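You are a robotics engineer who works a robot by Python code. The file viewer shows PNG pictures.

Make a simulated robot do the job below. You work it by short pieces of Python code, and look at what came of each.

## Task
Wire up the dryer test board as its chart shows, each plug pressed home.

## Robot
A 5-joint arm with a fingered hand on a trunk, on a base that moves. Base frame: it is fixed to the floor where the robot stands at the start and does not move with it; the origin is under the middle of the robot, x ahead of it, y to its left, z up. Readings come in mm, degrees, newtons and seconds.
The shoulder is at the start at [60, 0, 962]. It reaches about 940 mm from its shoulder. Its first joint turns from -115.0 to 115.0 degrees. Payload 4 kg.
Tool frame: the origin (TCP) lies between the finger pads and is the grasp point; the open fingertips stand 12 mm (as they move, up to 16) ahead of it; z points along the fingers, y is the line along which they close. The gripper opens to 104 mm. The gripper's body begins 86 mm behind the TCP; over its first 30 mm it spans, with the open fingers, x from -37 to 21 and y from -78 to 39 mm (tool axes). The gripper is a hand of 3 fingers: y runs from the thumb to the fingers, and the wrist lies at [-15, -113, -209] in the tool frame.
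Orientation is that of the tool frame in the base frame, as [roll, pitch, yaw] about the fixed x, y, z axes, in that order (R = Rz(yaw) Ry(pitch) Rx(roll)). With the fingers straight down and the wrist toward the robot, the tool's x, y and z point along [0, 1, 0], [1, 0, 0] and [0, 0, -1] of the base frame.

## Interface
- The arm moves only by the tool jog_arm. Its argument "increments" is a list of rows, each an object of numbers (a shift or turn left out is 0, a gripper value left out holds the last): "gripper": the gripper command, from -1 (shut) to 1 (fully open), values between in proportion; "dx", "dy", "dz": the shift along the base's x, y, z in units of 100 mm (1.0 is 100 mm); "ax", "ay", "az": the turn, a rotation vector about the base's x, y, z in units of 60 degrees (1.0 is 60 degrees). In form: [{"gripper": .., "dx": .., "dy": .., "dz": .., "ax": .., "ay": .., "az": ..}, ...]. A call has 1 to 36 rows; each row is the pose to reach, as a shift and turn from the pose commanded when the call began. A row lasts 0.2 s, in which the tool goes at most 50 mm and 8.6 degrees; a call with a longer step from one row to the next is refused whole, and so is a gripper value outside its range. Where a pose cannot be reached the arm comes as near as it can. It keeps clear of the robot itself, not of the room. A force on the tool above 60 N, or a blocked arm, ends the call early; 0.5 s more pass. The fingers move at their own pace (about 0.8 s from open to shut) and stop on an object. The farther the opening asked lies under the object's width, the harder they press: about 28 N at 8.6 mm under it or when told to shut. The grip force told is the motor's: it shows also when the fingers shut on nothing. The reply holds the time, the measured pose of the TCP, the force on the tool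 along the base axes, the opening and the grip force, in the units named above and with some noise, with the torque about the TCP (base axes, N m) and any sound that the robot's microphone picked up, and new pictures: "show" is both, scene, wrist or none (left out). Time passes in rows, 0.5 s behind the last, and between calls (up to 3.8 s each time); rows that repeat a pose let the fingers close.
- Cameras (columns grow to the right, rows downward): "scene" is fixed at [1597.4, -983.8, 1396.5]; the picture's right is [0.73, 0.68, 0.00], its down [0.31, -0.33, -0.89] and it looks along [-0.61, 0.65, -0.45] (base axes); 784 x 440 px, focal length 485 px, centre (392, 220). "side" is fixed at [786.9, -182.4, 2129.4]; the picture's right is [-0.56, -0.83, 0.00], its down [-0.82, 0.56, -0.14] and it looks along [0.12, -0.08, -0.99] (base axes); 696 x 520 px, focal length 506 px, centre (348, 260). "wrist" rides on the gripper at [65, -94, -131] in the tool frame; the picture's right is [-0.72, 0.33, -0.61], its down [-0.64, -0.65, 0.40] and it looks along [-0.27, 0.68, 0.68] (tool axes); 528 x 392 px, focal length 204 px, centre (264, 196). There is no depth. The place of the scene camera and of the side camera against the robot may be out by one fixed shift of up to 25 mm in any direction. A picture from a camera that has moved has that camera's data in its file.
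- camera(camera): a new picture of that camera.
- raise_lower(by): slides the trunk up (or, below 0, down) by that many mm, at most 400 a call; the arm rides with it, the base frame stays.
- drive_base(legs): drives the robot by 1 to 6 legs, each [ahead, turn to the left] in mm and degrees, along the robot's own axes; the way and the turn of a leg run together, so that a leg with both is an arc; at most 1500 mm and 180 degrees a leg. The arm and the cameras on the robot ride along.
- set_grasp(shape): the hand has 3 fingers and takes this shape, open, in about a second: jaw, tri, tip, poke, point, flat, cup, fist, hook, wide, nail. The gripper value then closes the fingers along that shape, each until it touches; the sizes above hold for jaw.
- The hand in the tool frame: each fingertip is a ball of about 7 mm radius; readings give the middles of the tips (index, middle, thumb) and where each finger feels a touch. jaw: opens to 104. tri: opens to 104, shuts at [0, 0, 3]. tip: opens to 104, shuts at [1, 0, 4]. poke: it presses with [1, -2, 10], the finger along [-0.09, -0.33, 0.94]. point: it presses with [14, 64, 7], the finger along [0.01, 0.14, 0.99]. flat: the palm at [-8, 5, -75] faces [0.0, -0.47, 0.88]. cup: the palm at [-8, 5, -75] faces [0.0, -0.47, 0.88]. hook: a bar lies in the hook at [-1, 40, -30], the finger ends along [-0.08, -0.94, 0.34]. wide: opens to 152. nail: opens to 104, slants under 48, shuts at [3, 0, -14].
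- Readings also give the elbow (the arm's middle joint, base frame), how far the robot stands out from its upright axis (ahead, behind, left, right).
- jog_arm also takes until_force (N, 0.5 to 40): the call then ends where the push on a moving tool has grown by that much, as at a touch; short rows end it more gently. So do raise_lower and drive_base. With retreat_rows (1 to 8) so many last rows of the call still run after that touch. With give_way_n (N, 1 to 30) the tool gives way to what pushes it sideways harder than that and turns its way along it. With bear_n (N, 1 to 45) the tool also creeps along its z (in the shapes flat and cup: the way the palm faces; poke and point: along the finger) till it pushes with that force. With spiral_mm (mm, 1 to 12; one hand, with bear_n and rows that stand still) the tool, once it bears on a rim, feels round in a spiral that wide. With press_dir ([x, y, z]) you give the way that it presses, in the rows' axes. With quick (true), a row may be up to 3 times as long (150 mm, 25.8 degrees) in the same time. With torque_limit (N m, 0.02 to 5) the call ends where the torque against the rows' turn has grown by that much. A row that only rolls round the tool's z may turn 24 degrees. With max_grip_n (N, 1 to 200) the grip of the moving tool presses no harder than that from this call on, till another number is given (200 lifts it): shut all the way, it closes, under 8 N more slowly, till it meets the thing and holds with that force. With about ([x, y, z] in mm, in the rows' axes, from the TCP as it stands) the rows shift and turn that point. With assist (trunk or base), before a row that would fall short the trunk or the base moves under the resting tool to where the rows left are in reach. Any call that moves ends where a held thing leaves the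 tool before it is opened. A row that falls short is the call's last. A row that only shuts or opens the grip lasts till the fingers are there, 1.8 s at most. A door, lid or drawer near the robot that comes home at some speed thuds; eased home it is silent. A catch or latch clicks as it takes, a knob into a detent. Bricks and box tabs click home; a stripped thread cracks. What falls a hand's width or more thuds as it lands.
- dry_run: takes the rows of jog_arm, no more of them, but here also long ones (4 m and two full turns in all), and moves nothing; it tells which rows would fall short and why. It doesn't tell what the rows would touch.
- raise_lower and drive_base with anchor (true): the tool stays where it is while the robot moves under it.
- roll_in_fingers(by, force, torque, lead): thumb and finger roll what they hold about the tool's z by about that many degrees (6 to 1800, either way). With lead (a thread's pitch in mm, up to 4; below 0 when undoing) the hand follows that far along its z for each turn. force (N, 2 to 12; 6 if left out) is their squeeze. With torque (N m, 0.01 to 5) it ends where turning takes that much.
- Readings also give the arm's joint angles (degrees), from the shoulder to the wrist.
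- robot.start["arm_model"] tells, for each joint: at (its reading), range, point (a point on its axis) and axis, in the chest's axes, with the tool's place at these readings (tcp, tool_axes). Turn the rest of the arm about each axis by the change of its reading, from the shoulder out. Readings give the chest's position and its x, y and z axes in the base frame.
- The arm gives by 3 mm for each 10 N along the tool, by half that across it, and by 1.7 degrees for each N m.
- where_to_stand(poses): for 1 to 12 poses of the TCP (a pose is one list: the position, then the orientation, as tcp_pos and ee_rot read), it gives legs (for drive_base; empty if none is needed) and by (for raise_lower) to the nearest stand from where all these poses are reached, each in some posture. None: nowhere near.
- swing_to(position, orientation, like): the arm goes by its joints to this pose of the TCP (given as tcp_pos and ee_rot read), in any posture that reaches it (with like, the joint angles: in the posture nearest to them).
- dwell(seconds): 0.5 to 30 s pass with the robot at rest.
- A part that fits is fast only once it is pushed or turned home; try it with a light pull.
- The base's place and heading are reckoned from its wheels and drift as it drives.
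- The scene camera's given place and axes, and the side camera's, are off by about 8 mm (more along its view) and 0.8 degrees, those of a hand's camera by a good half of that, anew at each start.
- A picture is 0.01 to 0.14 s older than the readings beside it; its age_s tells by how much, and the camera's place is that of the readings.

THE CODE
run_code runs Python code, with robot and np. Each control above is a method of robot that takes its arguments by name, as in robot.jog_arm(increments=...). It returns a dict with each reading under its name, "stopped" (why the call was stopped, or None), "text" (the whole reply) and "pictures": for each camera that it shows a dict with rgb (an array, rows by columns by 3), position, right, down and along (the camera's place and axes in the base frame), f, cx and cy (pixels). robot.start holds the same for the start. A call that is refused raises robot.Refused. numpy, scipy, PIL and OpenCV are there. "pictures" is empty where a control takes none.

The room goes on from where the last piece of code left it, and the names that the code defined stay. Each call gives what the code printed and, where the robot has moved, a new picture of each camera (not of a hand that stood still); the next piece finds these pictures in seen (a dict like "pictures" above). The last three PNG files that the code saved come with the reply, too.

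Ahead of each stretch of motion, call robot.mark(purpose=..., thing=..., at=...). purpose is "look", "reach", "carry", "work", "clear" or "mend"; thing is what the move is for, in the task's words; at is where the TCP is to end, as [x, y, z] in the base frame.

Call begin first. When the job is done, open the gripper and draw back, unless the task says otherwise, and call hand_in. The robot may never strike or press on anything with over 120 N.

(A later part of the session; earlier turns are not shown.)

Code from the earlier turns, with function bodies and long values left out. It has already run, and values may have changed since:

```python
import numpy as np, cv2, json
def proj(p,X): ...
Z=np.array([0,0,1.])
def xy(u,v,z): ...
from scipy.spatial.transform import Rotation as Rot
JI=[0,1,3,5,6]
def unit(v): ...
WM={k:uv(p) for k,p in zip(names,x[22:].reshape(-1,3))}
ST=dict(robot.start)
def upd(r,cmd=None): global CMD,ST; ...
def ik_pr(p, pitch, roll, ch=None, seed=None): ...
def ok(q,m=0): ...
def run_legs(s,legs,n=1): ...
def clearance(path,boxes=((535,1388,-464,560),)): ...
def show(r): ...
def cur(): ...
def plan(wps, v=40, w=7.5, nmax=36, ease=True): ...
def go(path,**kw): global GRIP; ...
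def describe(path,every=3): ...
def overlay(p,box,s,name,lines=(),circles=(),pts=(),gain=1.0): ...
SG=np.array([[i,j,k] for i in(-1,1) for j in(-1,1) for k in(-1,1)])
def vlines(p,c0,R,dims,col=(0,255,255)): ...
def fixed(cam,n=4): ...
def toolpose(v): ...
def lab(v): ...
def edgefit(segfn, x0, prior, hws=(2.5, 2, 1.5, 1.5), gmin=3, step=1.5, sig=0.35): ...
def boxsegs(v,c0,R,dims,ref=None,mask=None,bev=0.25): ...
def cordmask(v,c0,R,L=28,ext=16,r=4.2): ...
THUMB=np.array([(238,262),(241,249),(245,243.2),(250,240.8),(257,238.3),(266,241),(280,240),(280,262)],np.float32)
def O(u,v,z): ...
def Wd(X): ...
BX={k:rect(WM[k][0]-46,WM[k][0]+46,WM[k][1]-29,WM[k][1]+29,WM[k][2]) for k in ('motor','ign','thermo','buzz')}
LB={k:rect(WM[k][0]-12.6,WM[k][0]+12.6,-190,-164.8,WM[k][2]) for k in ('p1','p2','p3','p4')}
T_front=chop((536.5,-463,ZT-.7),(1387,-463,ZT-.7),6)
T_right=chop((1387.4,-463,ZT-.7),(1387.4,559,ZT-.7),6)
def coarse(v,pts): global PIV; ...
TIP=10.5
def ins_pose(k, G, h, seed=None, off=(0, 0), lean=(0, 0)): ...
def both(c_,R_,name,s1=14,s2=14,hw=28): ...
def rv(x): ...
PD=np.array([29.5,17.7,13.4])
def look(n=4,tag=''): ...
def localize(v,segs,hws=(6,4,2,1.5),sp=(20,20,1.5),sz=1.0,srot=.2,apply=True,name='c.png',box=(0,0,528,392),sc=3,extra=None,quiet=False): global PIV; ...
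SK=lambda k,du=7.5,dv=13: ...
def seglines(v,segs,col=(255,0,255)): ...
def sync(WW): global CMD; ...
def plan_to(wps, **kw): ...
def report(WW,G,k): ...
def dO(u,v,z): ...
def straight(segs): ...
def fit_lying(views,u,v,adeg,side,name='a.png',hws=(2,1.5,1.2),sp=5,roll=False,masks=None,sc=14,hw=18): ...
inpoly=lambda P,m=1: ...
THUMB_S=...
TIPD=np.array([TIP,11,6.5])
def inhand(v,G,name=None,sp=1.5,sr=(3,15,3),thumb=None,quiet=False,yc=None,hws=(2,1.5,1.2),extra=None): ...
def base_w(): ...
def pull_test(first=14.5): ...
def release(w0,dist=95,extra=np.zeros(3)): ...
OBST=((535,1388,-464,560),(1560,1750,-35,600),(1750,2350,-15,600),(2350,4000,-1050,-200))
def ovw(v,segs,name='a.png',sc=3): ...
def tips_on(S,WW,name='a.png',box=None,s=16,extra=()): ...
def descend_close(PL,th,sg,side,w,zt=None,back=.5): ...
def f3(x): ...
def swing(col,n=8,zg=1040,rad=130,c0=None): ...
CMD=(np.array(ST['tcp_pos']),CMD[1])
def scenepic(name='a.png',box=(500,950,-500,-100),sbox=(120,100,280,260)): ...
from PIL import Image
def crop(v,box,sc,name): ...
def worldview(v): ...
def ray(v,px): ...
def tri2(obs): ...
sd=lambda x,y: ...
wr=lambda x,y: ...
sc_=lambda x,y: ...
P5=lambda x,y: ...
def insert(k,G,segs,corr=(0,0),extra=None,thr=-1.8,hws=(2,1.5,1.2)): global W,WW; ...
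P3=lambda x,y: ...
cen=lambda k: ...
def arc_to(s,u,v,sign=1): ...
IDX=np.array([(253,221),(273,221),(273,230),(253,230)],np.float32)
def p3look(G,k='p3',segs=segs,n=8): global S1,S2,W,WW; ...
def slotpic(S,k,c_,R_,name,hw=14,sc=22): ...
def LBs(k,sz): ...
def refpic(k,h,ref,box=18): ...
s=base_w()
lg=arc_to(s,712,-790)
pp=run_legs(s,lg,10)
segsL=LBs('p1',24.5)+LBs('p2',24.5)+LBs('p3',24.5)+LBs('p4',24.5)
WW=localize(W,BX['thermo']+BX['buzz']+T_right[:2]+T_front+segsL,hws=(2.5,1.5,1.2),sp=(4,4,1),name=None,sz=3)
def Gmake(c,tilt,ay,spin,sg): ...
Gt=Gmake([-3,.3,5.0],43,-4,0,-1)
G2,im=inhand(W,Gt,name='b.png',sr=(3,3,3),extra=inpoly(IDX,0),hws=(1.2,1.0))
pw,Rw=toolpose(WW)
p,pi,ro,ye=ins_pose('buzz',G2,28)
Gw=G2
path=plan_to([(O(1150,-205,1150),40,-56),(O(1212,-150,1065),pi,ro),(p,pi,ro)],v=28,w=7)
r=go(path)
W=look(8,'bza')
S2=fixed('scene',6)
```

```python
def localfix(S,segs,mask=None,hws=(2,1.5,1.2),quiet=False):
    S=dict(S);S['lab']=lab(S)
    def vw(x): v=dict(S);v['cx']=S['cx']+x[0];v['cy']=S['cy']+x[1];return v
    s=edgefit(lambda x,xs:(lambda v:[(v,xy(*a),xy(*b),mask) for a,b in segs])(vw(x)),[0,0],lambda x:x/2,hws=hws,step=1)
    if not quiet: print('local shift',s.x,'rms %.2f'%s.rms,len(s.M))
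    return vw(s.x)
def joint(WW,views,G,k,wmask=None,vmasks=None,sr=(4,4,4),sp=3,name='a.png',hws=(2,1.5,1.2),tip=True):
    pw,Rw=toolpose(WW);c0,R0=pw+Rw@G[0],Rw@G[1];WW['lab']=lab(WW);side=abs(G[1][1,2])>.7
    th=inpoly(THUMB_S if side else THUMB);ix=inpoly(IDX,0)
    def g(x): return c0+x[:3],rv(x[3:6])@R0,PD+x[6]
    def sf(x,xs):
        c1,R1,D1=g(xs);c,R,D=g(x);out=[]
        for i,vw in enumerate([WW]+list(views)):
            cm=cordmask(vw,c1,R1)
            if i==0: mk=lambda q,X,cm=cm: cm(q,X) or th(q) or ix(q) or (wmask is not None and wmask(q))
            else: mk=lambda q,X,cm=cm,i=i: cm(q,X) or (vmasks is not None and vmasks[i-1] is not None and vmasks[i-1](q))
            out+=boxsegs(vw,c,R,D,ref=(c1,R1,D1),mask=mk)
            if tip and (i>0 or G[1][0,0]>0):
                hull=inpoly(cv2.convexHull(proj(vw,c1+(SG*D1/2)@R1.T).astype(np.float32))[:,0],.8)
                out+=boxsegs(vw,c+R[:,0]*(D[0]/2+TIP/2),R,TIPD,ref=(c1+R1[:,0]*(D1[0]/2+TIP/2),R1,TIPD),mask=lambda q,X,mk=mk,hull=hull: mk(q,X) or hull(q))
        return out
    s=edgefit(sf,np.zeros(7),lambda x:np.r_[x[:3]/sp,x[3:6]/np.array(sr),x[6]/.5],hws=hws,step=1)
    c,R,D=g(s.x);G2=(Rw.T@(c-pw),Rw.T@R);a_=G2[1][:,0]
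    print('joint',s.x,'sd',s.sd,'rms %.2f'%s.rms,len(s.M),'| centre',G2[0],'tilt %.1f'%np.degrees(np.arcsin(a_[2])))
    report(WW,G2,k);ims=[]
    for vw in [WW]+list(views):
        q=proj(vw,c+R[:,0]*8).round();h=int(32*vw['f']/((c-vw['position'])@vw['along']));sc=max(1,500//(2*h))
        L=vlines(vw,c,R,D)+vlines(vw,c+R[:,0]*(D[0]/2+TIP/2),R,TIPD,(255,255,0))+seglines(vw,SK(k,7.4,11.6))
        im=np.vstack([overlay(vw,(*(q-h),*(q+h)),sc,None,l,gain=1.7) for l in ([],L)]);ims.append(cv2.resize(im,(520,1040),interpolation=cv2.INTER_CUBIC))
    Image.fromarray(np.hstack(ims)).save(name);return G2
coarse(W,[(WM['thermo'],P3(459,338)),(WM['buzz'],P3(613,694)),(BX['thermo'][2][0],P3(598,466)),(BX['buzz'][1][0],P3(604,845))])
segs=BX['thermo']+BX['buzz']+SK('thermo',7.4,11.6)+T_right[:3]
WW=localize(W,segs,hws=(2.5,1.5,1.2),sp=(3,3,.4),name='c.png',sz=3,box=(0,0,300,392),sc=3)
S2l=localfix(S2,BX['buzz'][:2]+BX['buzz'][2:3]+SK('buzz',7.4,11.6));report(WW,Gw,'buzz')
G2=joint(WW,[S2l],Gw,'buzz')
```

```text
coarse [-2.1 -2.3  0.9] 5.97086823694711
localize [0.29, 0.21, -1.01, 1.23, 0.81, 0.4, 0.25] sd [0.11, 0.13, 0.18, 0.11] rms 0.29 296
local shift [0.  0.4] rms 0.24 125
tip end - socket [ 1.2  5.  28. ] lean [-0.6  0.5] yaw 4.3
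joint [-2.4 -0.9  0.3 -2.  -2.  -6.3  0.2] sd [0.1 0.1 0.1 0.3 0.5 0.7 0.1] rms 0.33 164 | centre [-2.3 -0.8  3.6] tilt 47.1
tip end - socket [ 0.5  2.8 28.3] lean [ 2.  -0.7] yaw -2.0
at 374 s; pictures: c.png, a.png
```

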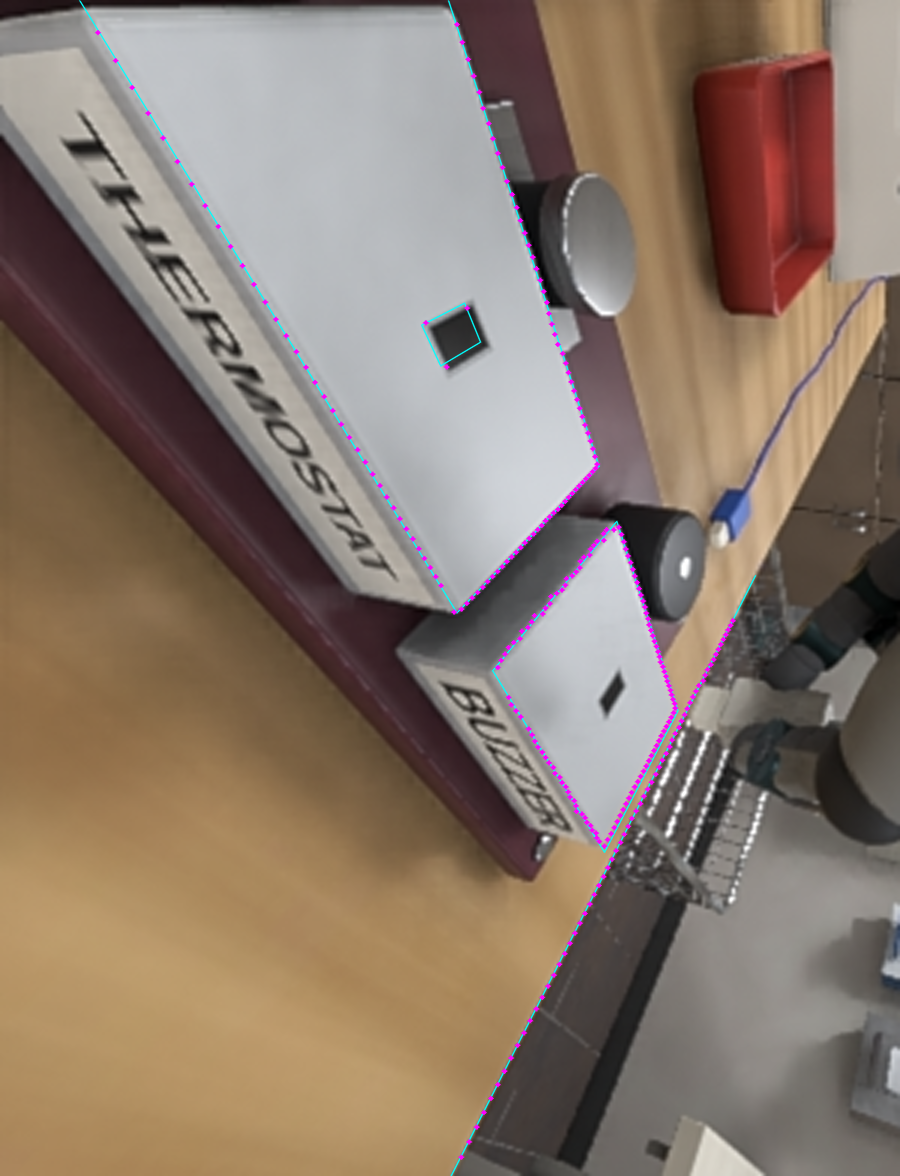

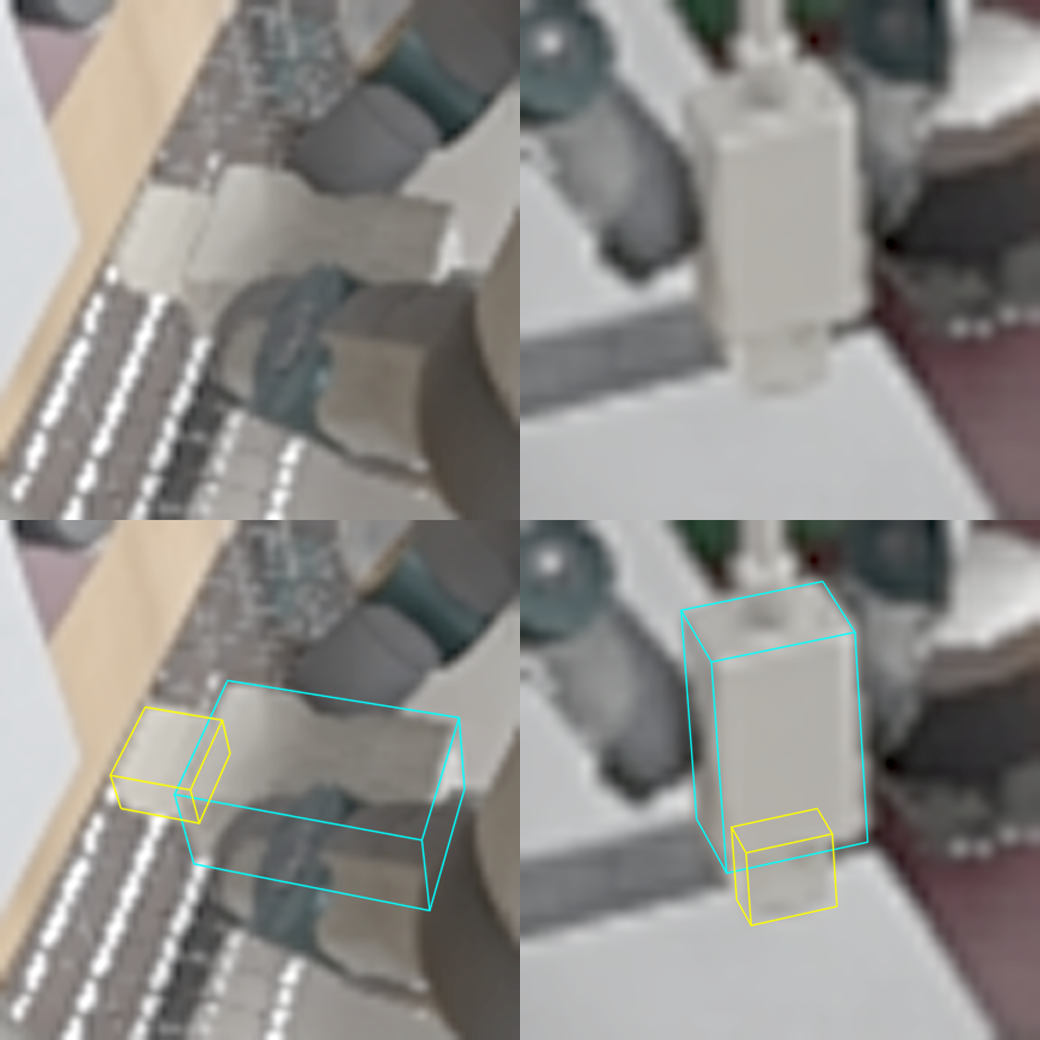

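```python
Gw=G2;sync(WW)
p,pi,ro,ye=ins_pose('buzz',Gw,4,off=(0,0));print(Wd(p),pi,ro,ye,cur())
path=plan([(p+10*Z,pi,ro),(p,pi,ro)],v=8,w=2.5)
r=go(path,until_force=4)
segs=BX['thermo']+BX['buzz']+T_right[:3]
def jlook(G,k,segs,lsegs,lmask=None,**kw):
    global W,WW,S2,S2l
    W=look(8,'j');WW=localize(W,segs,hws=(3,2,1.5,1.2),sp=(3,3,.3),name='c.png',sz=3,extra=inpoly(np.array([(222,215),(290,215),(290,260),(222,260)],np.float32)));S2=fixed('scene',8)
    S2l=localfix(S2,lsegs,mask=lmask);report(WW,G,k);return joint(WW,[S2l],G,k,**kw)
G2=jlook(Gw,'buzz',segs,BX['buzz'][:2])
```

```text
[1239.3 -167.3  954.2] 33.60090110191189 -54.6406625053115 -4.133105546710496 (array([1030.3, -606.7,  977.4]), np.float64(32.817536710135535), np.float64(-57.31249298172057))
stopped: None | t 376.3 | tcp(uv) [1181.9 -195.4  952.5] rot [176.4, 43.2, 156.7] F [-0.1, -0.1, -0.1] M [0.02, 0.0, 0.02] w 16.7 f 28.4
   q [106.3, 79.5, 0.0, 40.4, 0.0, 3.6, -55.3] base [ 671.6 -849.2  155.7] chest z 1229.7 tips [[1.0, 12.9, 3.4], [-8.7, -1.8, -58.6], [-0.4, -13.1, 1.7]] {'touch': [[1.0, 9.3, 2.8], None, [-0.4, -8.4, 2.2]], "joints allow a turn about the tool's z of": [0.0, 0.0]}
   cmd-meas [-1.   1.4  0.8] [ 0.3  0.4 -0.1]
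localize [0.14, -1.42, -0.28, 0.02, 0.76, 0.33, 0.12] sd [0.17, 0.19, 0.17, 0.12] rms 0.26 209
local shift [0.1 0.8] rms 0.22 69
tip end - socket [1.1 0.5 2.6] lean [-0.2  0.2] yaw -3.6
joint [-1.9 -0.2  0.1 -0.9  4.4  2.4 -0.6] sd [0.1 0.1 0.1 0.3 0.6 0.8 0.1] rms 0.29 153 | centre [-1.2 -1.7  2.3] tilt 43.3
tip end - socket [-2.2 -1.5  2.8] lean [-3.9 -2.3] yaw -1.1
at 376 s; pictures: scene, wrist, side, c.png, a.png
```

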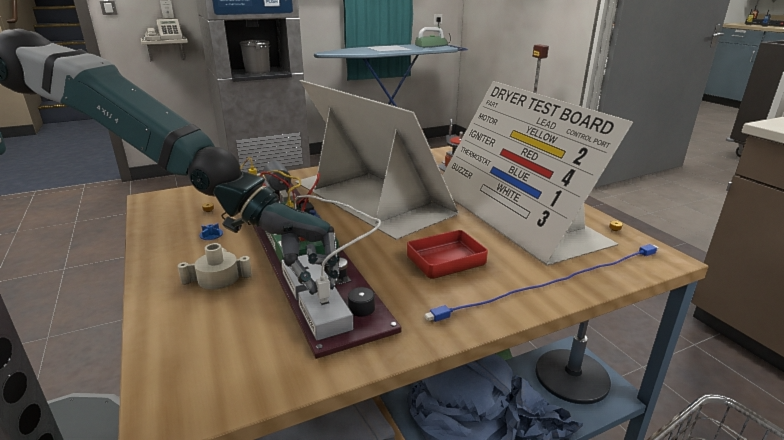

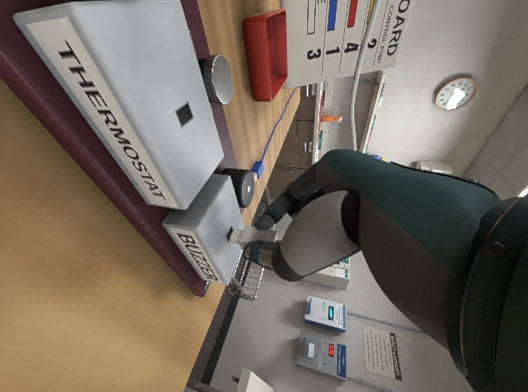

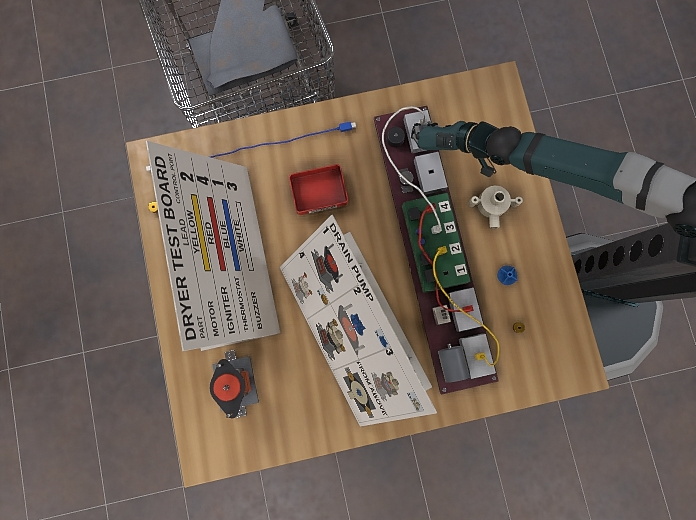

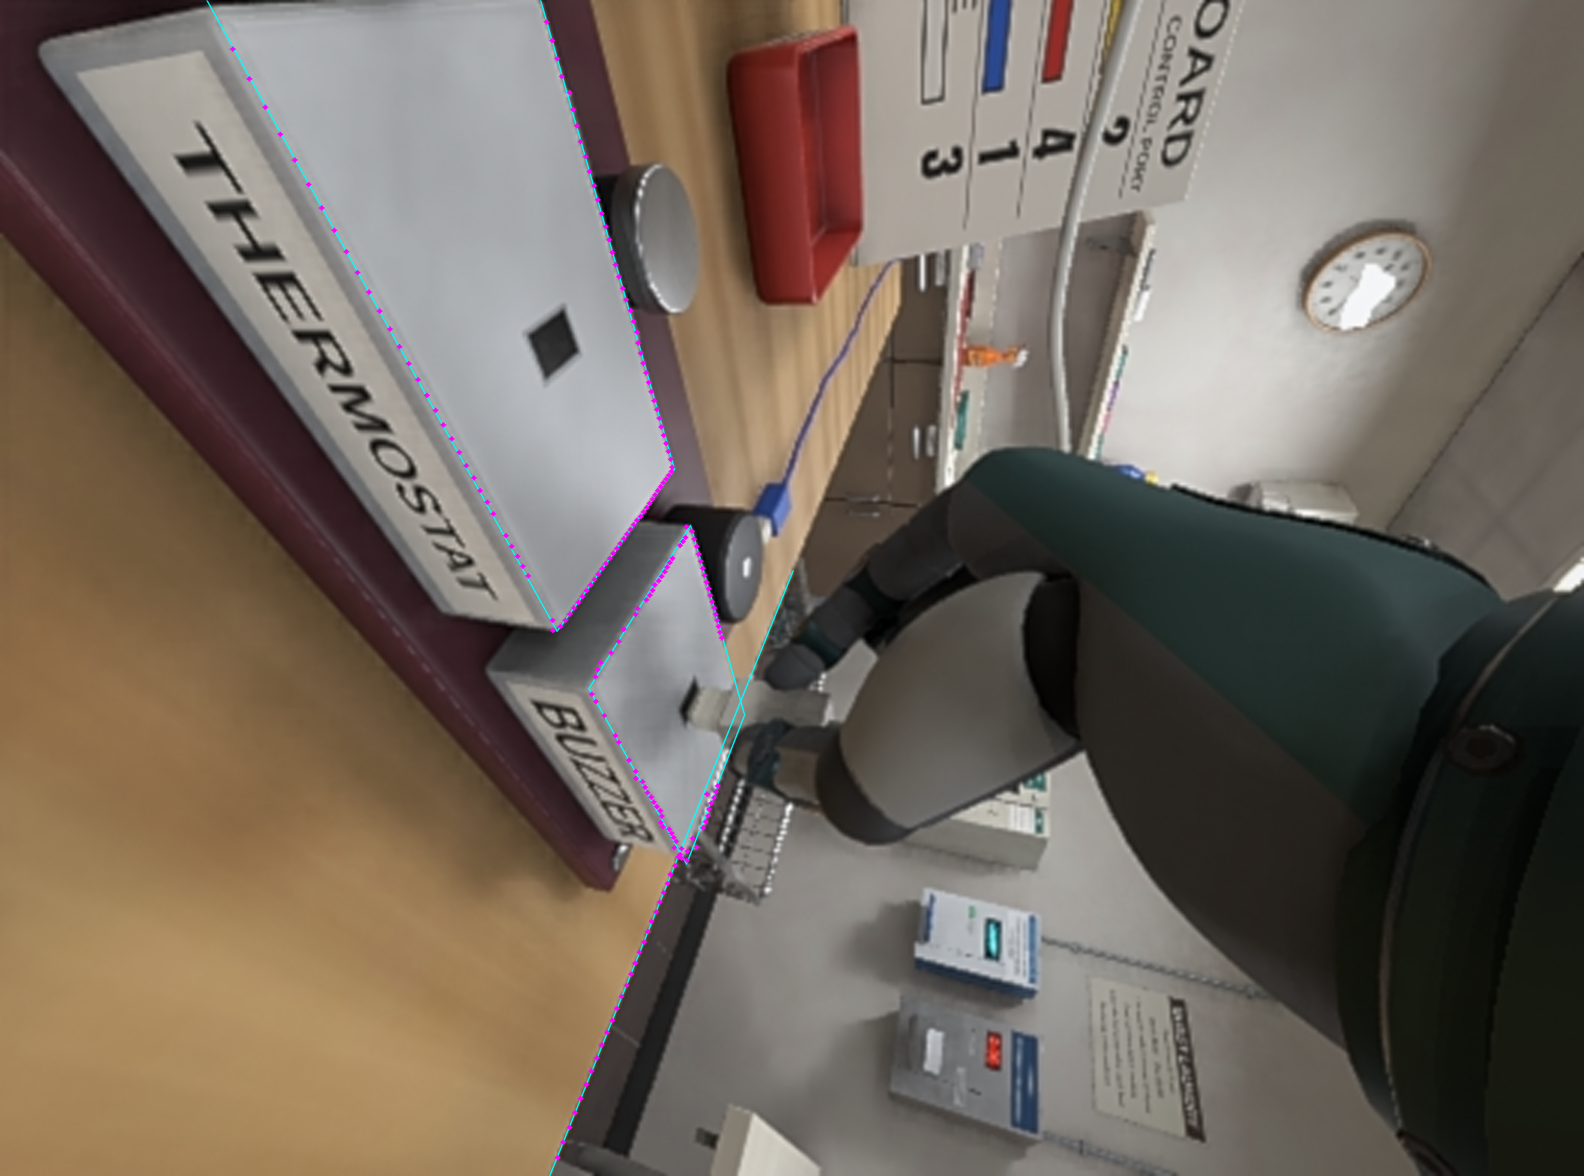

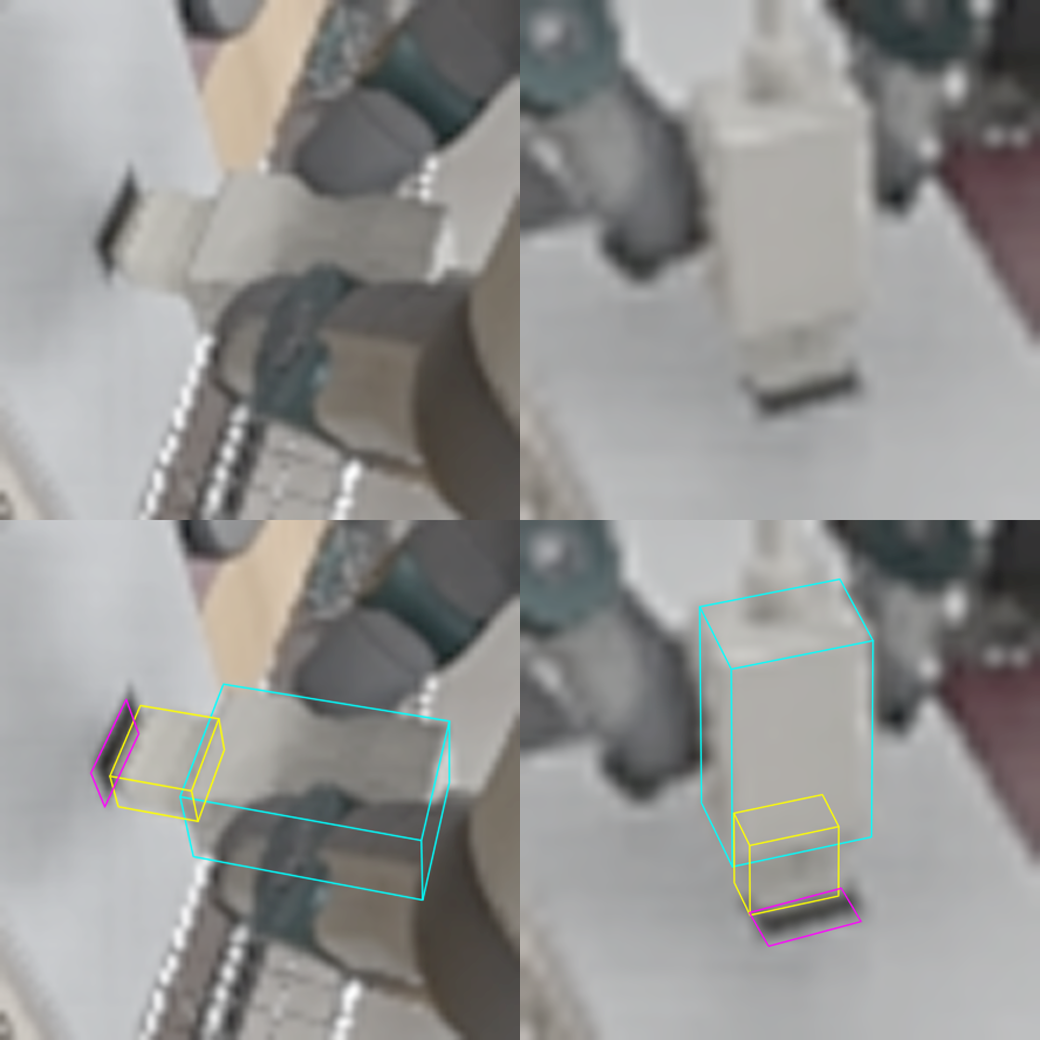

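```python
THING='white plug into the buzzer'
robot.mark(purpose='work',thing=THING,at=[float(x) for x in CMD[0]-13*Z]);z0=ST['tcp_pos'][2]
r=go(straight([(dO(-.3,.1,-1.3),1.3),(dO(-.3,.1,-14),1.3)]),until_force=7);print('went down',z0-r['tcp_pos'][2])
G2=jlook(Gw,'buzz',segs,BX['buzz'][:2],sr=(2,2,2),sp=1.5)
```

```text
stopped: stopped in row 12: the force on the tool changed by as much as was asked; the commanded pose now lies on the row's line, as far along as the tool got | t 379.4 | tcp(uv) [1180.4 -195.1  942.7] rot [176.0, 43.5, 156.6] F [0.5, 1.4, 2.3] M [0.01, -0.01, 0.03] w 16.9 f 27.8
   q [106.2, 80.5, 0.0, 40.2, 0.0, 2.5, -55.4] base [ 671.4 -849.2  155.7] chest z 1229.6 tips [[1.0, 12.9, 3.4], [-8.7, -1.8, -58.6], [-0.4, -13.1, 1.7]] {'touch': [[1.6, 9.5, 3.1], None, [-0.2, -7.7, 2.4]], "joints allow a turn about the tool's z of": [0.0, 0.0], 'stopped in row 12': "the force on the tool changed by as much as was asked; the commanded pose now lies on the row's line, as far along as the tool got"}
   cmd-meas [ 0.2  1.2 -3.4] [ 0.1  0.7 -0.2]
went down 9.799999999999955
localize [-0.23, -0.34, -0.18, -0.22, 0.77, 0.37, 0.08] sd [0.19, 0.23, 0.18, 0.12] rms 0.21 195
local shift [0.2 0.8] rms 0.23 71
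tip end - socket [ 0.   1.6 -5.6] lean [0.1 0.5] yaw -3.4
joint [-2.1 -0.2  0.8  0.1 -3.1  1.  -0.5] sd [0.2 0.1 0.1 0.4 0.7 0.8 0.1] rms 0.28 131 | centre [-1.5 -1.7  1.6] tilt 49.9
tip end - socket [-0.7  1.2 -4.7] lean [2.9 1.7] yaw -2.3
at 379 s; pictures: scene, wrist, side, c.png, a.png
```

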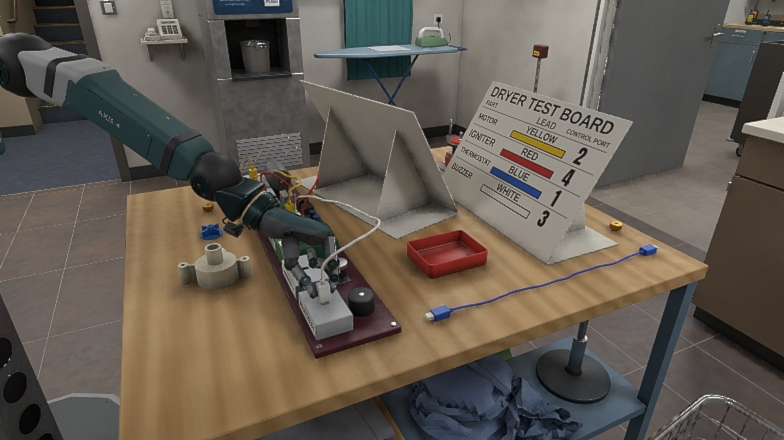

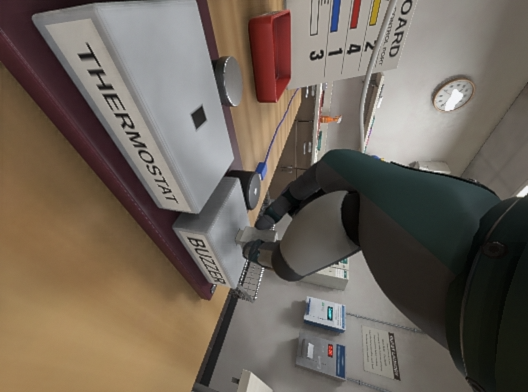

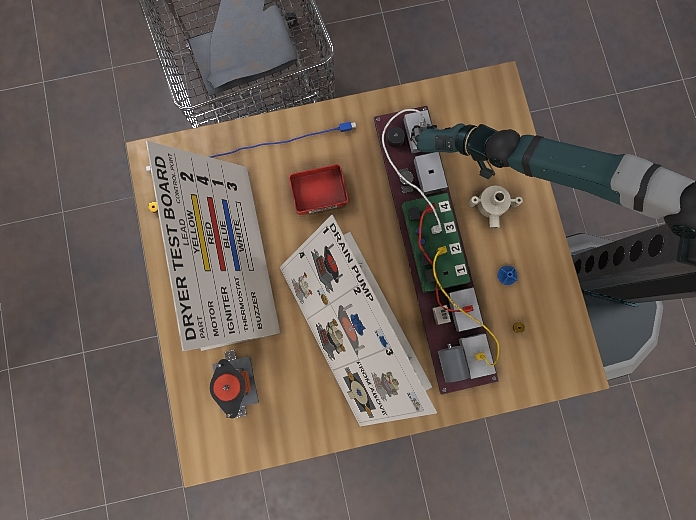

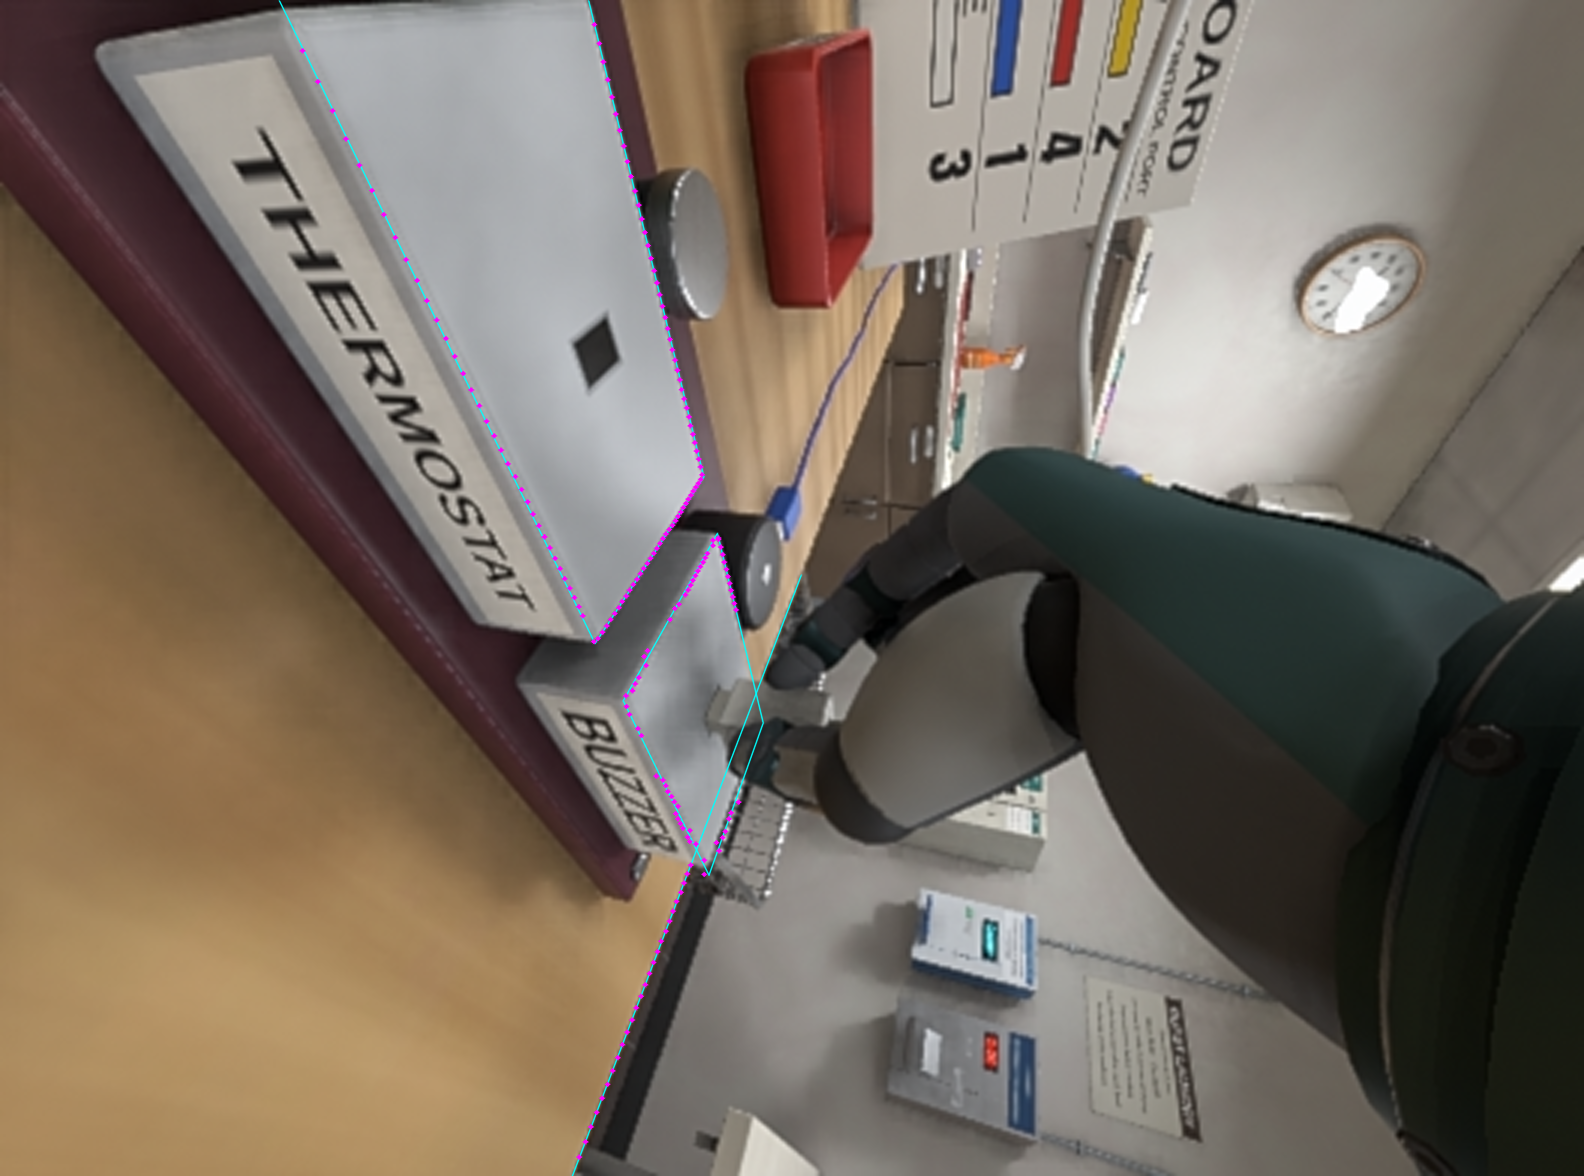

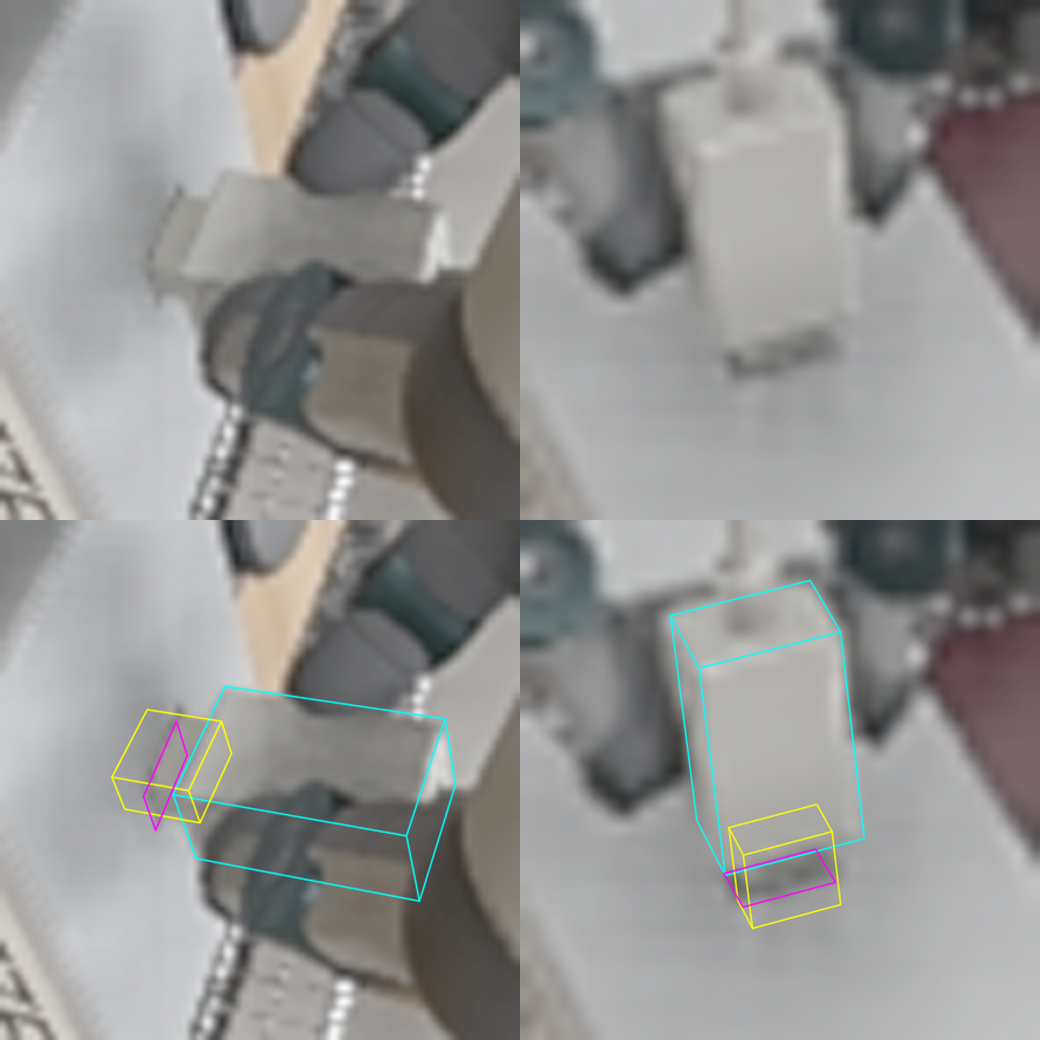

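```python
r=go(straight([(dO(0,-.3,-15.5),1.5)]),until_force=24);print('heard',r.get('heard'))
if r.get('heard'):
    dz=ST['tcp_pos'][2]-CMD[0][2];f=pull_test(dz+5);print('pull',f)
G3=jlook(G2,'buzz',segs,BX['buzz'][:2],sr=(2,2,2),sp=1.5)
```

```text
stopped: None | t 381.9 | tcp(uv) [1181.1 -195.7  936.6] rot [175.9, 43.5, 156.5] F [-1.0, 2.3, 13.9] M [0.02, -0.02, -0.02] w 16.7 f 28.4
   q [106.2, 82.1, 0.0, 38.3, 0.0, 2.7, -55.3] base [ 670.4 -850.4  155.7] chest z 1230.5 tips [[1.0, 12.9, 3.4], [-7.8, -2.6, -59.1], [-0.6, -13.4, 2.3]] {'touch': [[0.3, 10.6, 3.2], None, [-0.9, -8.2, 2.2]], "joints allow a turn about the tool's z of": [0.0, 0.0], 'heard': 'snap'}
   cmd-meas [-0.7  0.3 -9.4] [-0.1  0.   0. ]
heard snap
stopped: None | t 383.3 | tcp(uv) [1181.7 -194.4  939.2] rot [176.5, 43.1, 156.9] F [3.0, 1.8, -2.7] M [0.0, -0.01, 0.06] w 16.7 f 27.7
   q [106.3, 81.0, 0.0, 39.5, 0.0, 3.2, -55.4] base [ 672.7 -847.8  155.7] chest z 1229.9 tips [[1.0, 12.9, 3.4], [-9.2, -2.1, -59.2], [1.0, -12.3, 1.7]] {'mean force': [3.3, 1.89, -4.1], 'touch': [[1.1, 10.0, 3.3], None, [0.7, -7.9, 1.8]], "joints allow a turn about the tool's z of": [0.0, 0.0]}
   cmd-meas [-1.3 -1.   2.4] [ 0.4 -0.4  0. ]
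pull -4.1
localize [-2.38, -4.63, -0.32, -2.71, 0.81, 0.19, 0.14] sd [0.2, 0.21, 0.17, 0.11] rms 0.27 194
local shift [-1.1  1.1] rms 0.33 60
tip end - socket [  2.2   5.1 -10.9] lean [2.7 1.4] yaw -1.8
joint [-4.  -0.6  0.5  1.3 -1.5  0.2 -0.8] sd [0.2 0.1 0.1 0.4 0.8 0.9 0.1] rms 0.30 118 | centre [ 0.6 -3.8 -1.2] tilt 50.8
tip end - socket [ -0.9   3.9 -10.3] lean [3.6 3.1] yaw -1.6
at 383 s; pictures: scene, wrist, side, c.png, a.png
```

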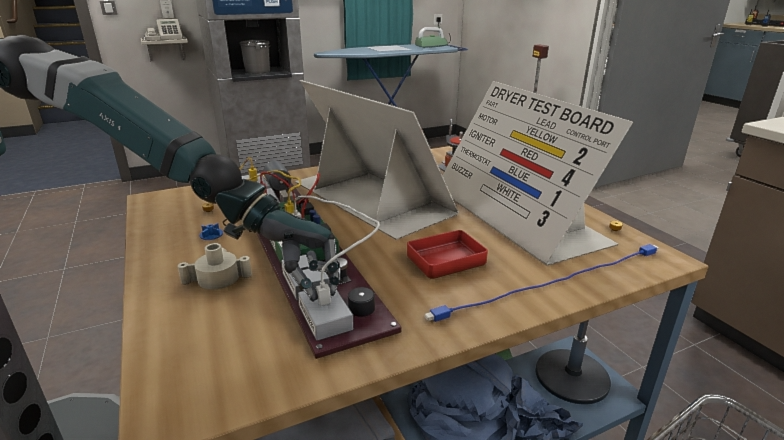

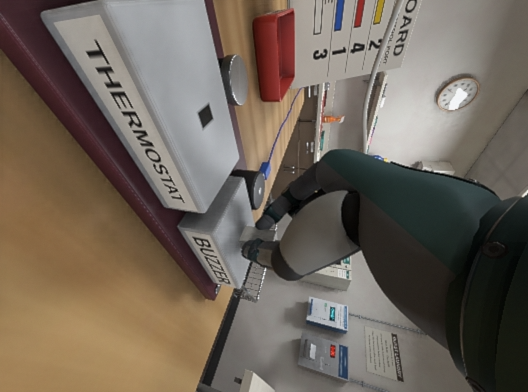

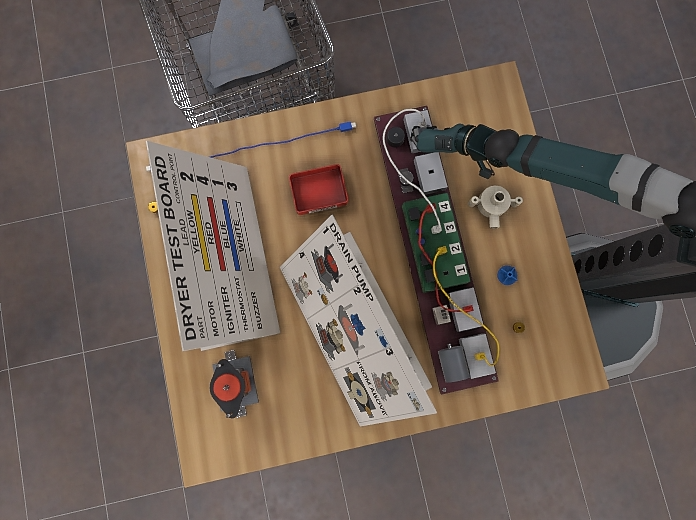

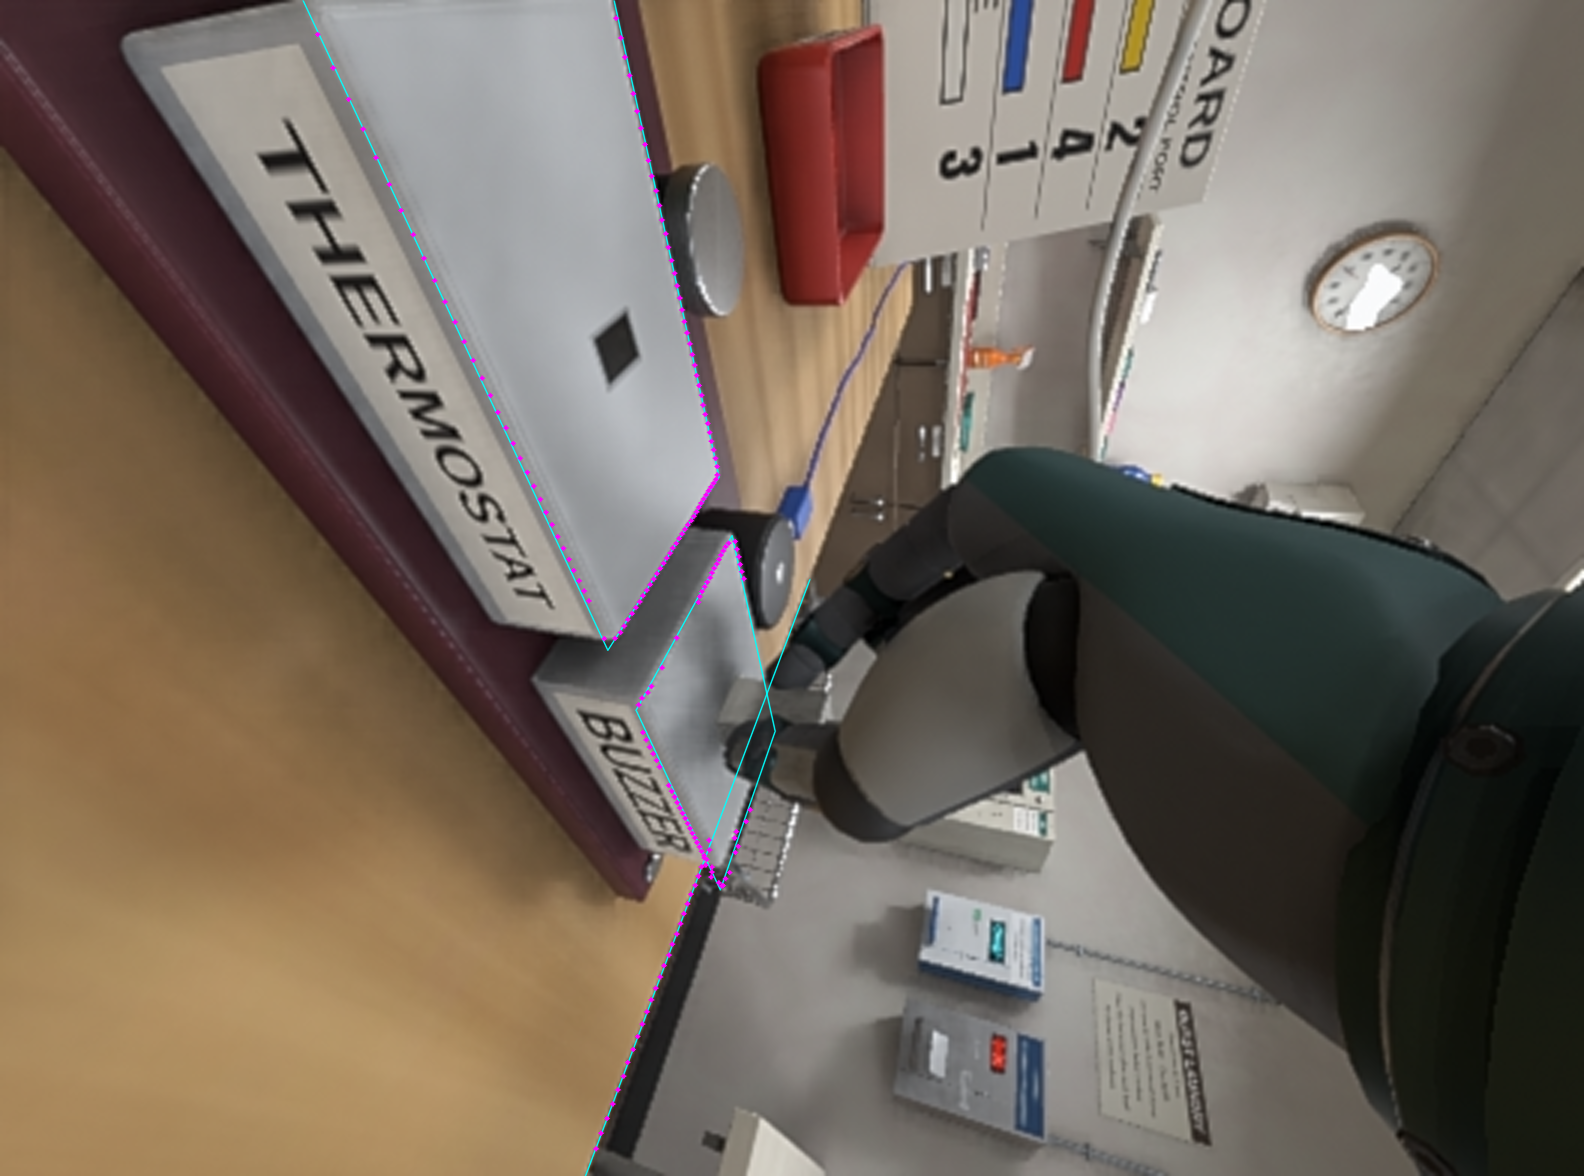

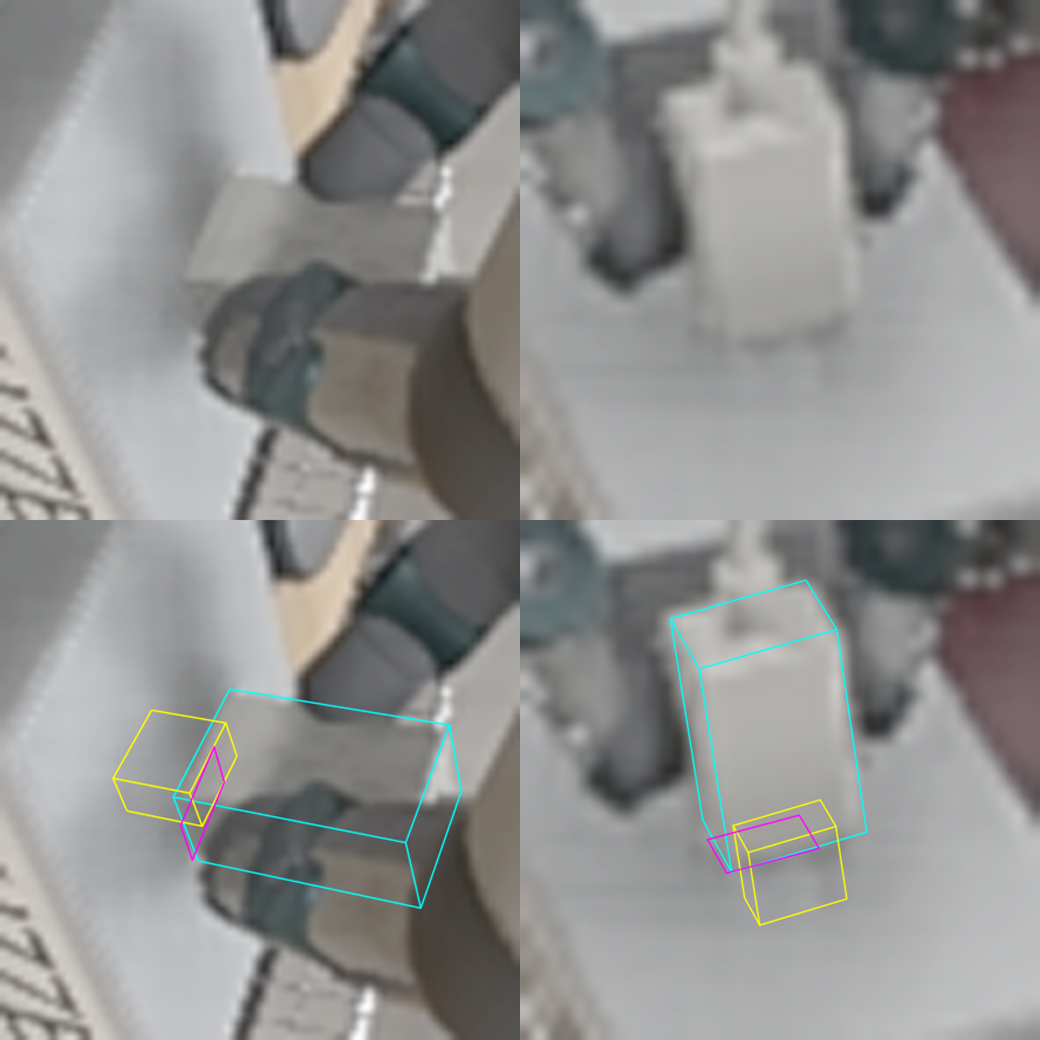

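```python
THING='white plug';r=release(17,dist=90,extra=dO(0,-20,30))
W=look(4,'rel');ovw(W,BX['thermo']+BX['buzz']+T_right+T_front+LB['p4']+LB['p3'],'a.png',3)
S1=fixed('side',8);S2=fixed('scene',8);crop(S1,(100,0,420,200),4,'b.png');crop(S2,(560,300,784,440),6,'c.png');print(OBST)
```

```text
stopped: None | t 386.2 | tcp(uv) [1118.8 -219.4 1036. ] rot [176.5, 43.3, 159.2] F [0.6, -0.9, 0.2] M [-0.01, 0.03, -0.01] w 33.5 f 0.1
   q [104.0, 57.1, 0.0, 71.1, 0.0, -4.5, -55.5] base [ 671.7 -847.9  155.7] chest z 1229.5 tips [[-0.1, 25.1, 3.6], [-8.5, -3.4, -48.6], [0.4, -25.0, 2.3]] {"joints allow a turn about the tool's z of": [0.0, 0.0]}
   cmd-meas [ 0.3  0.  -1.3] [ 0.4 -0.2 -0. ]
((535, 1388, -464, 560), (1560, 1750, -35, 600), (1750, 2350, -15, 600), (2350, 4000, -1050, -200))
at 386 s; pictures: scene, wrist, side, a.png, b.png, c.png
```

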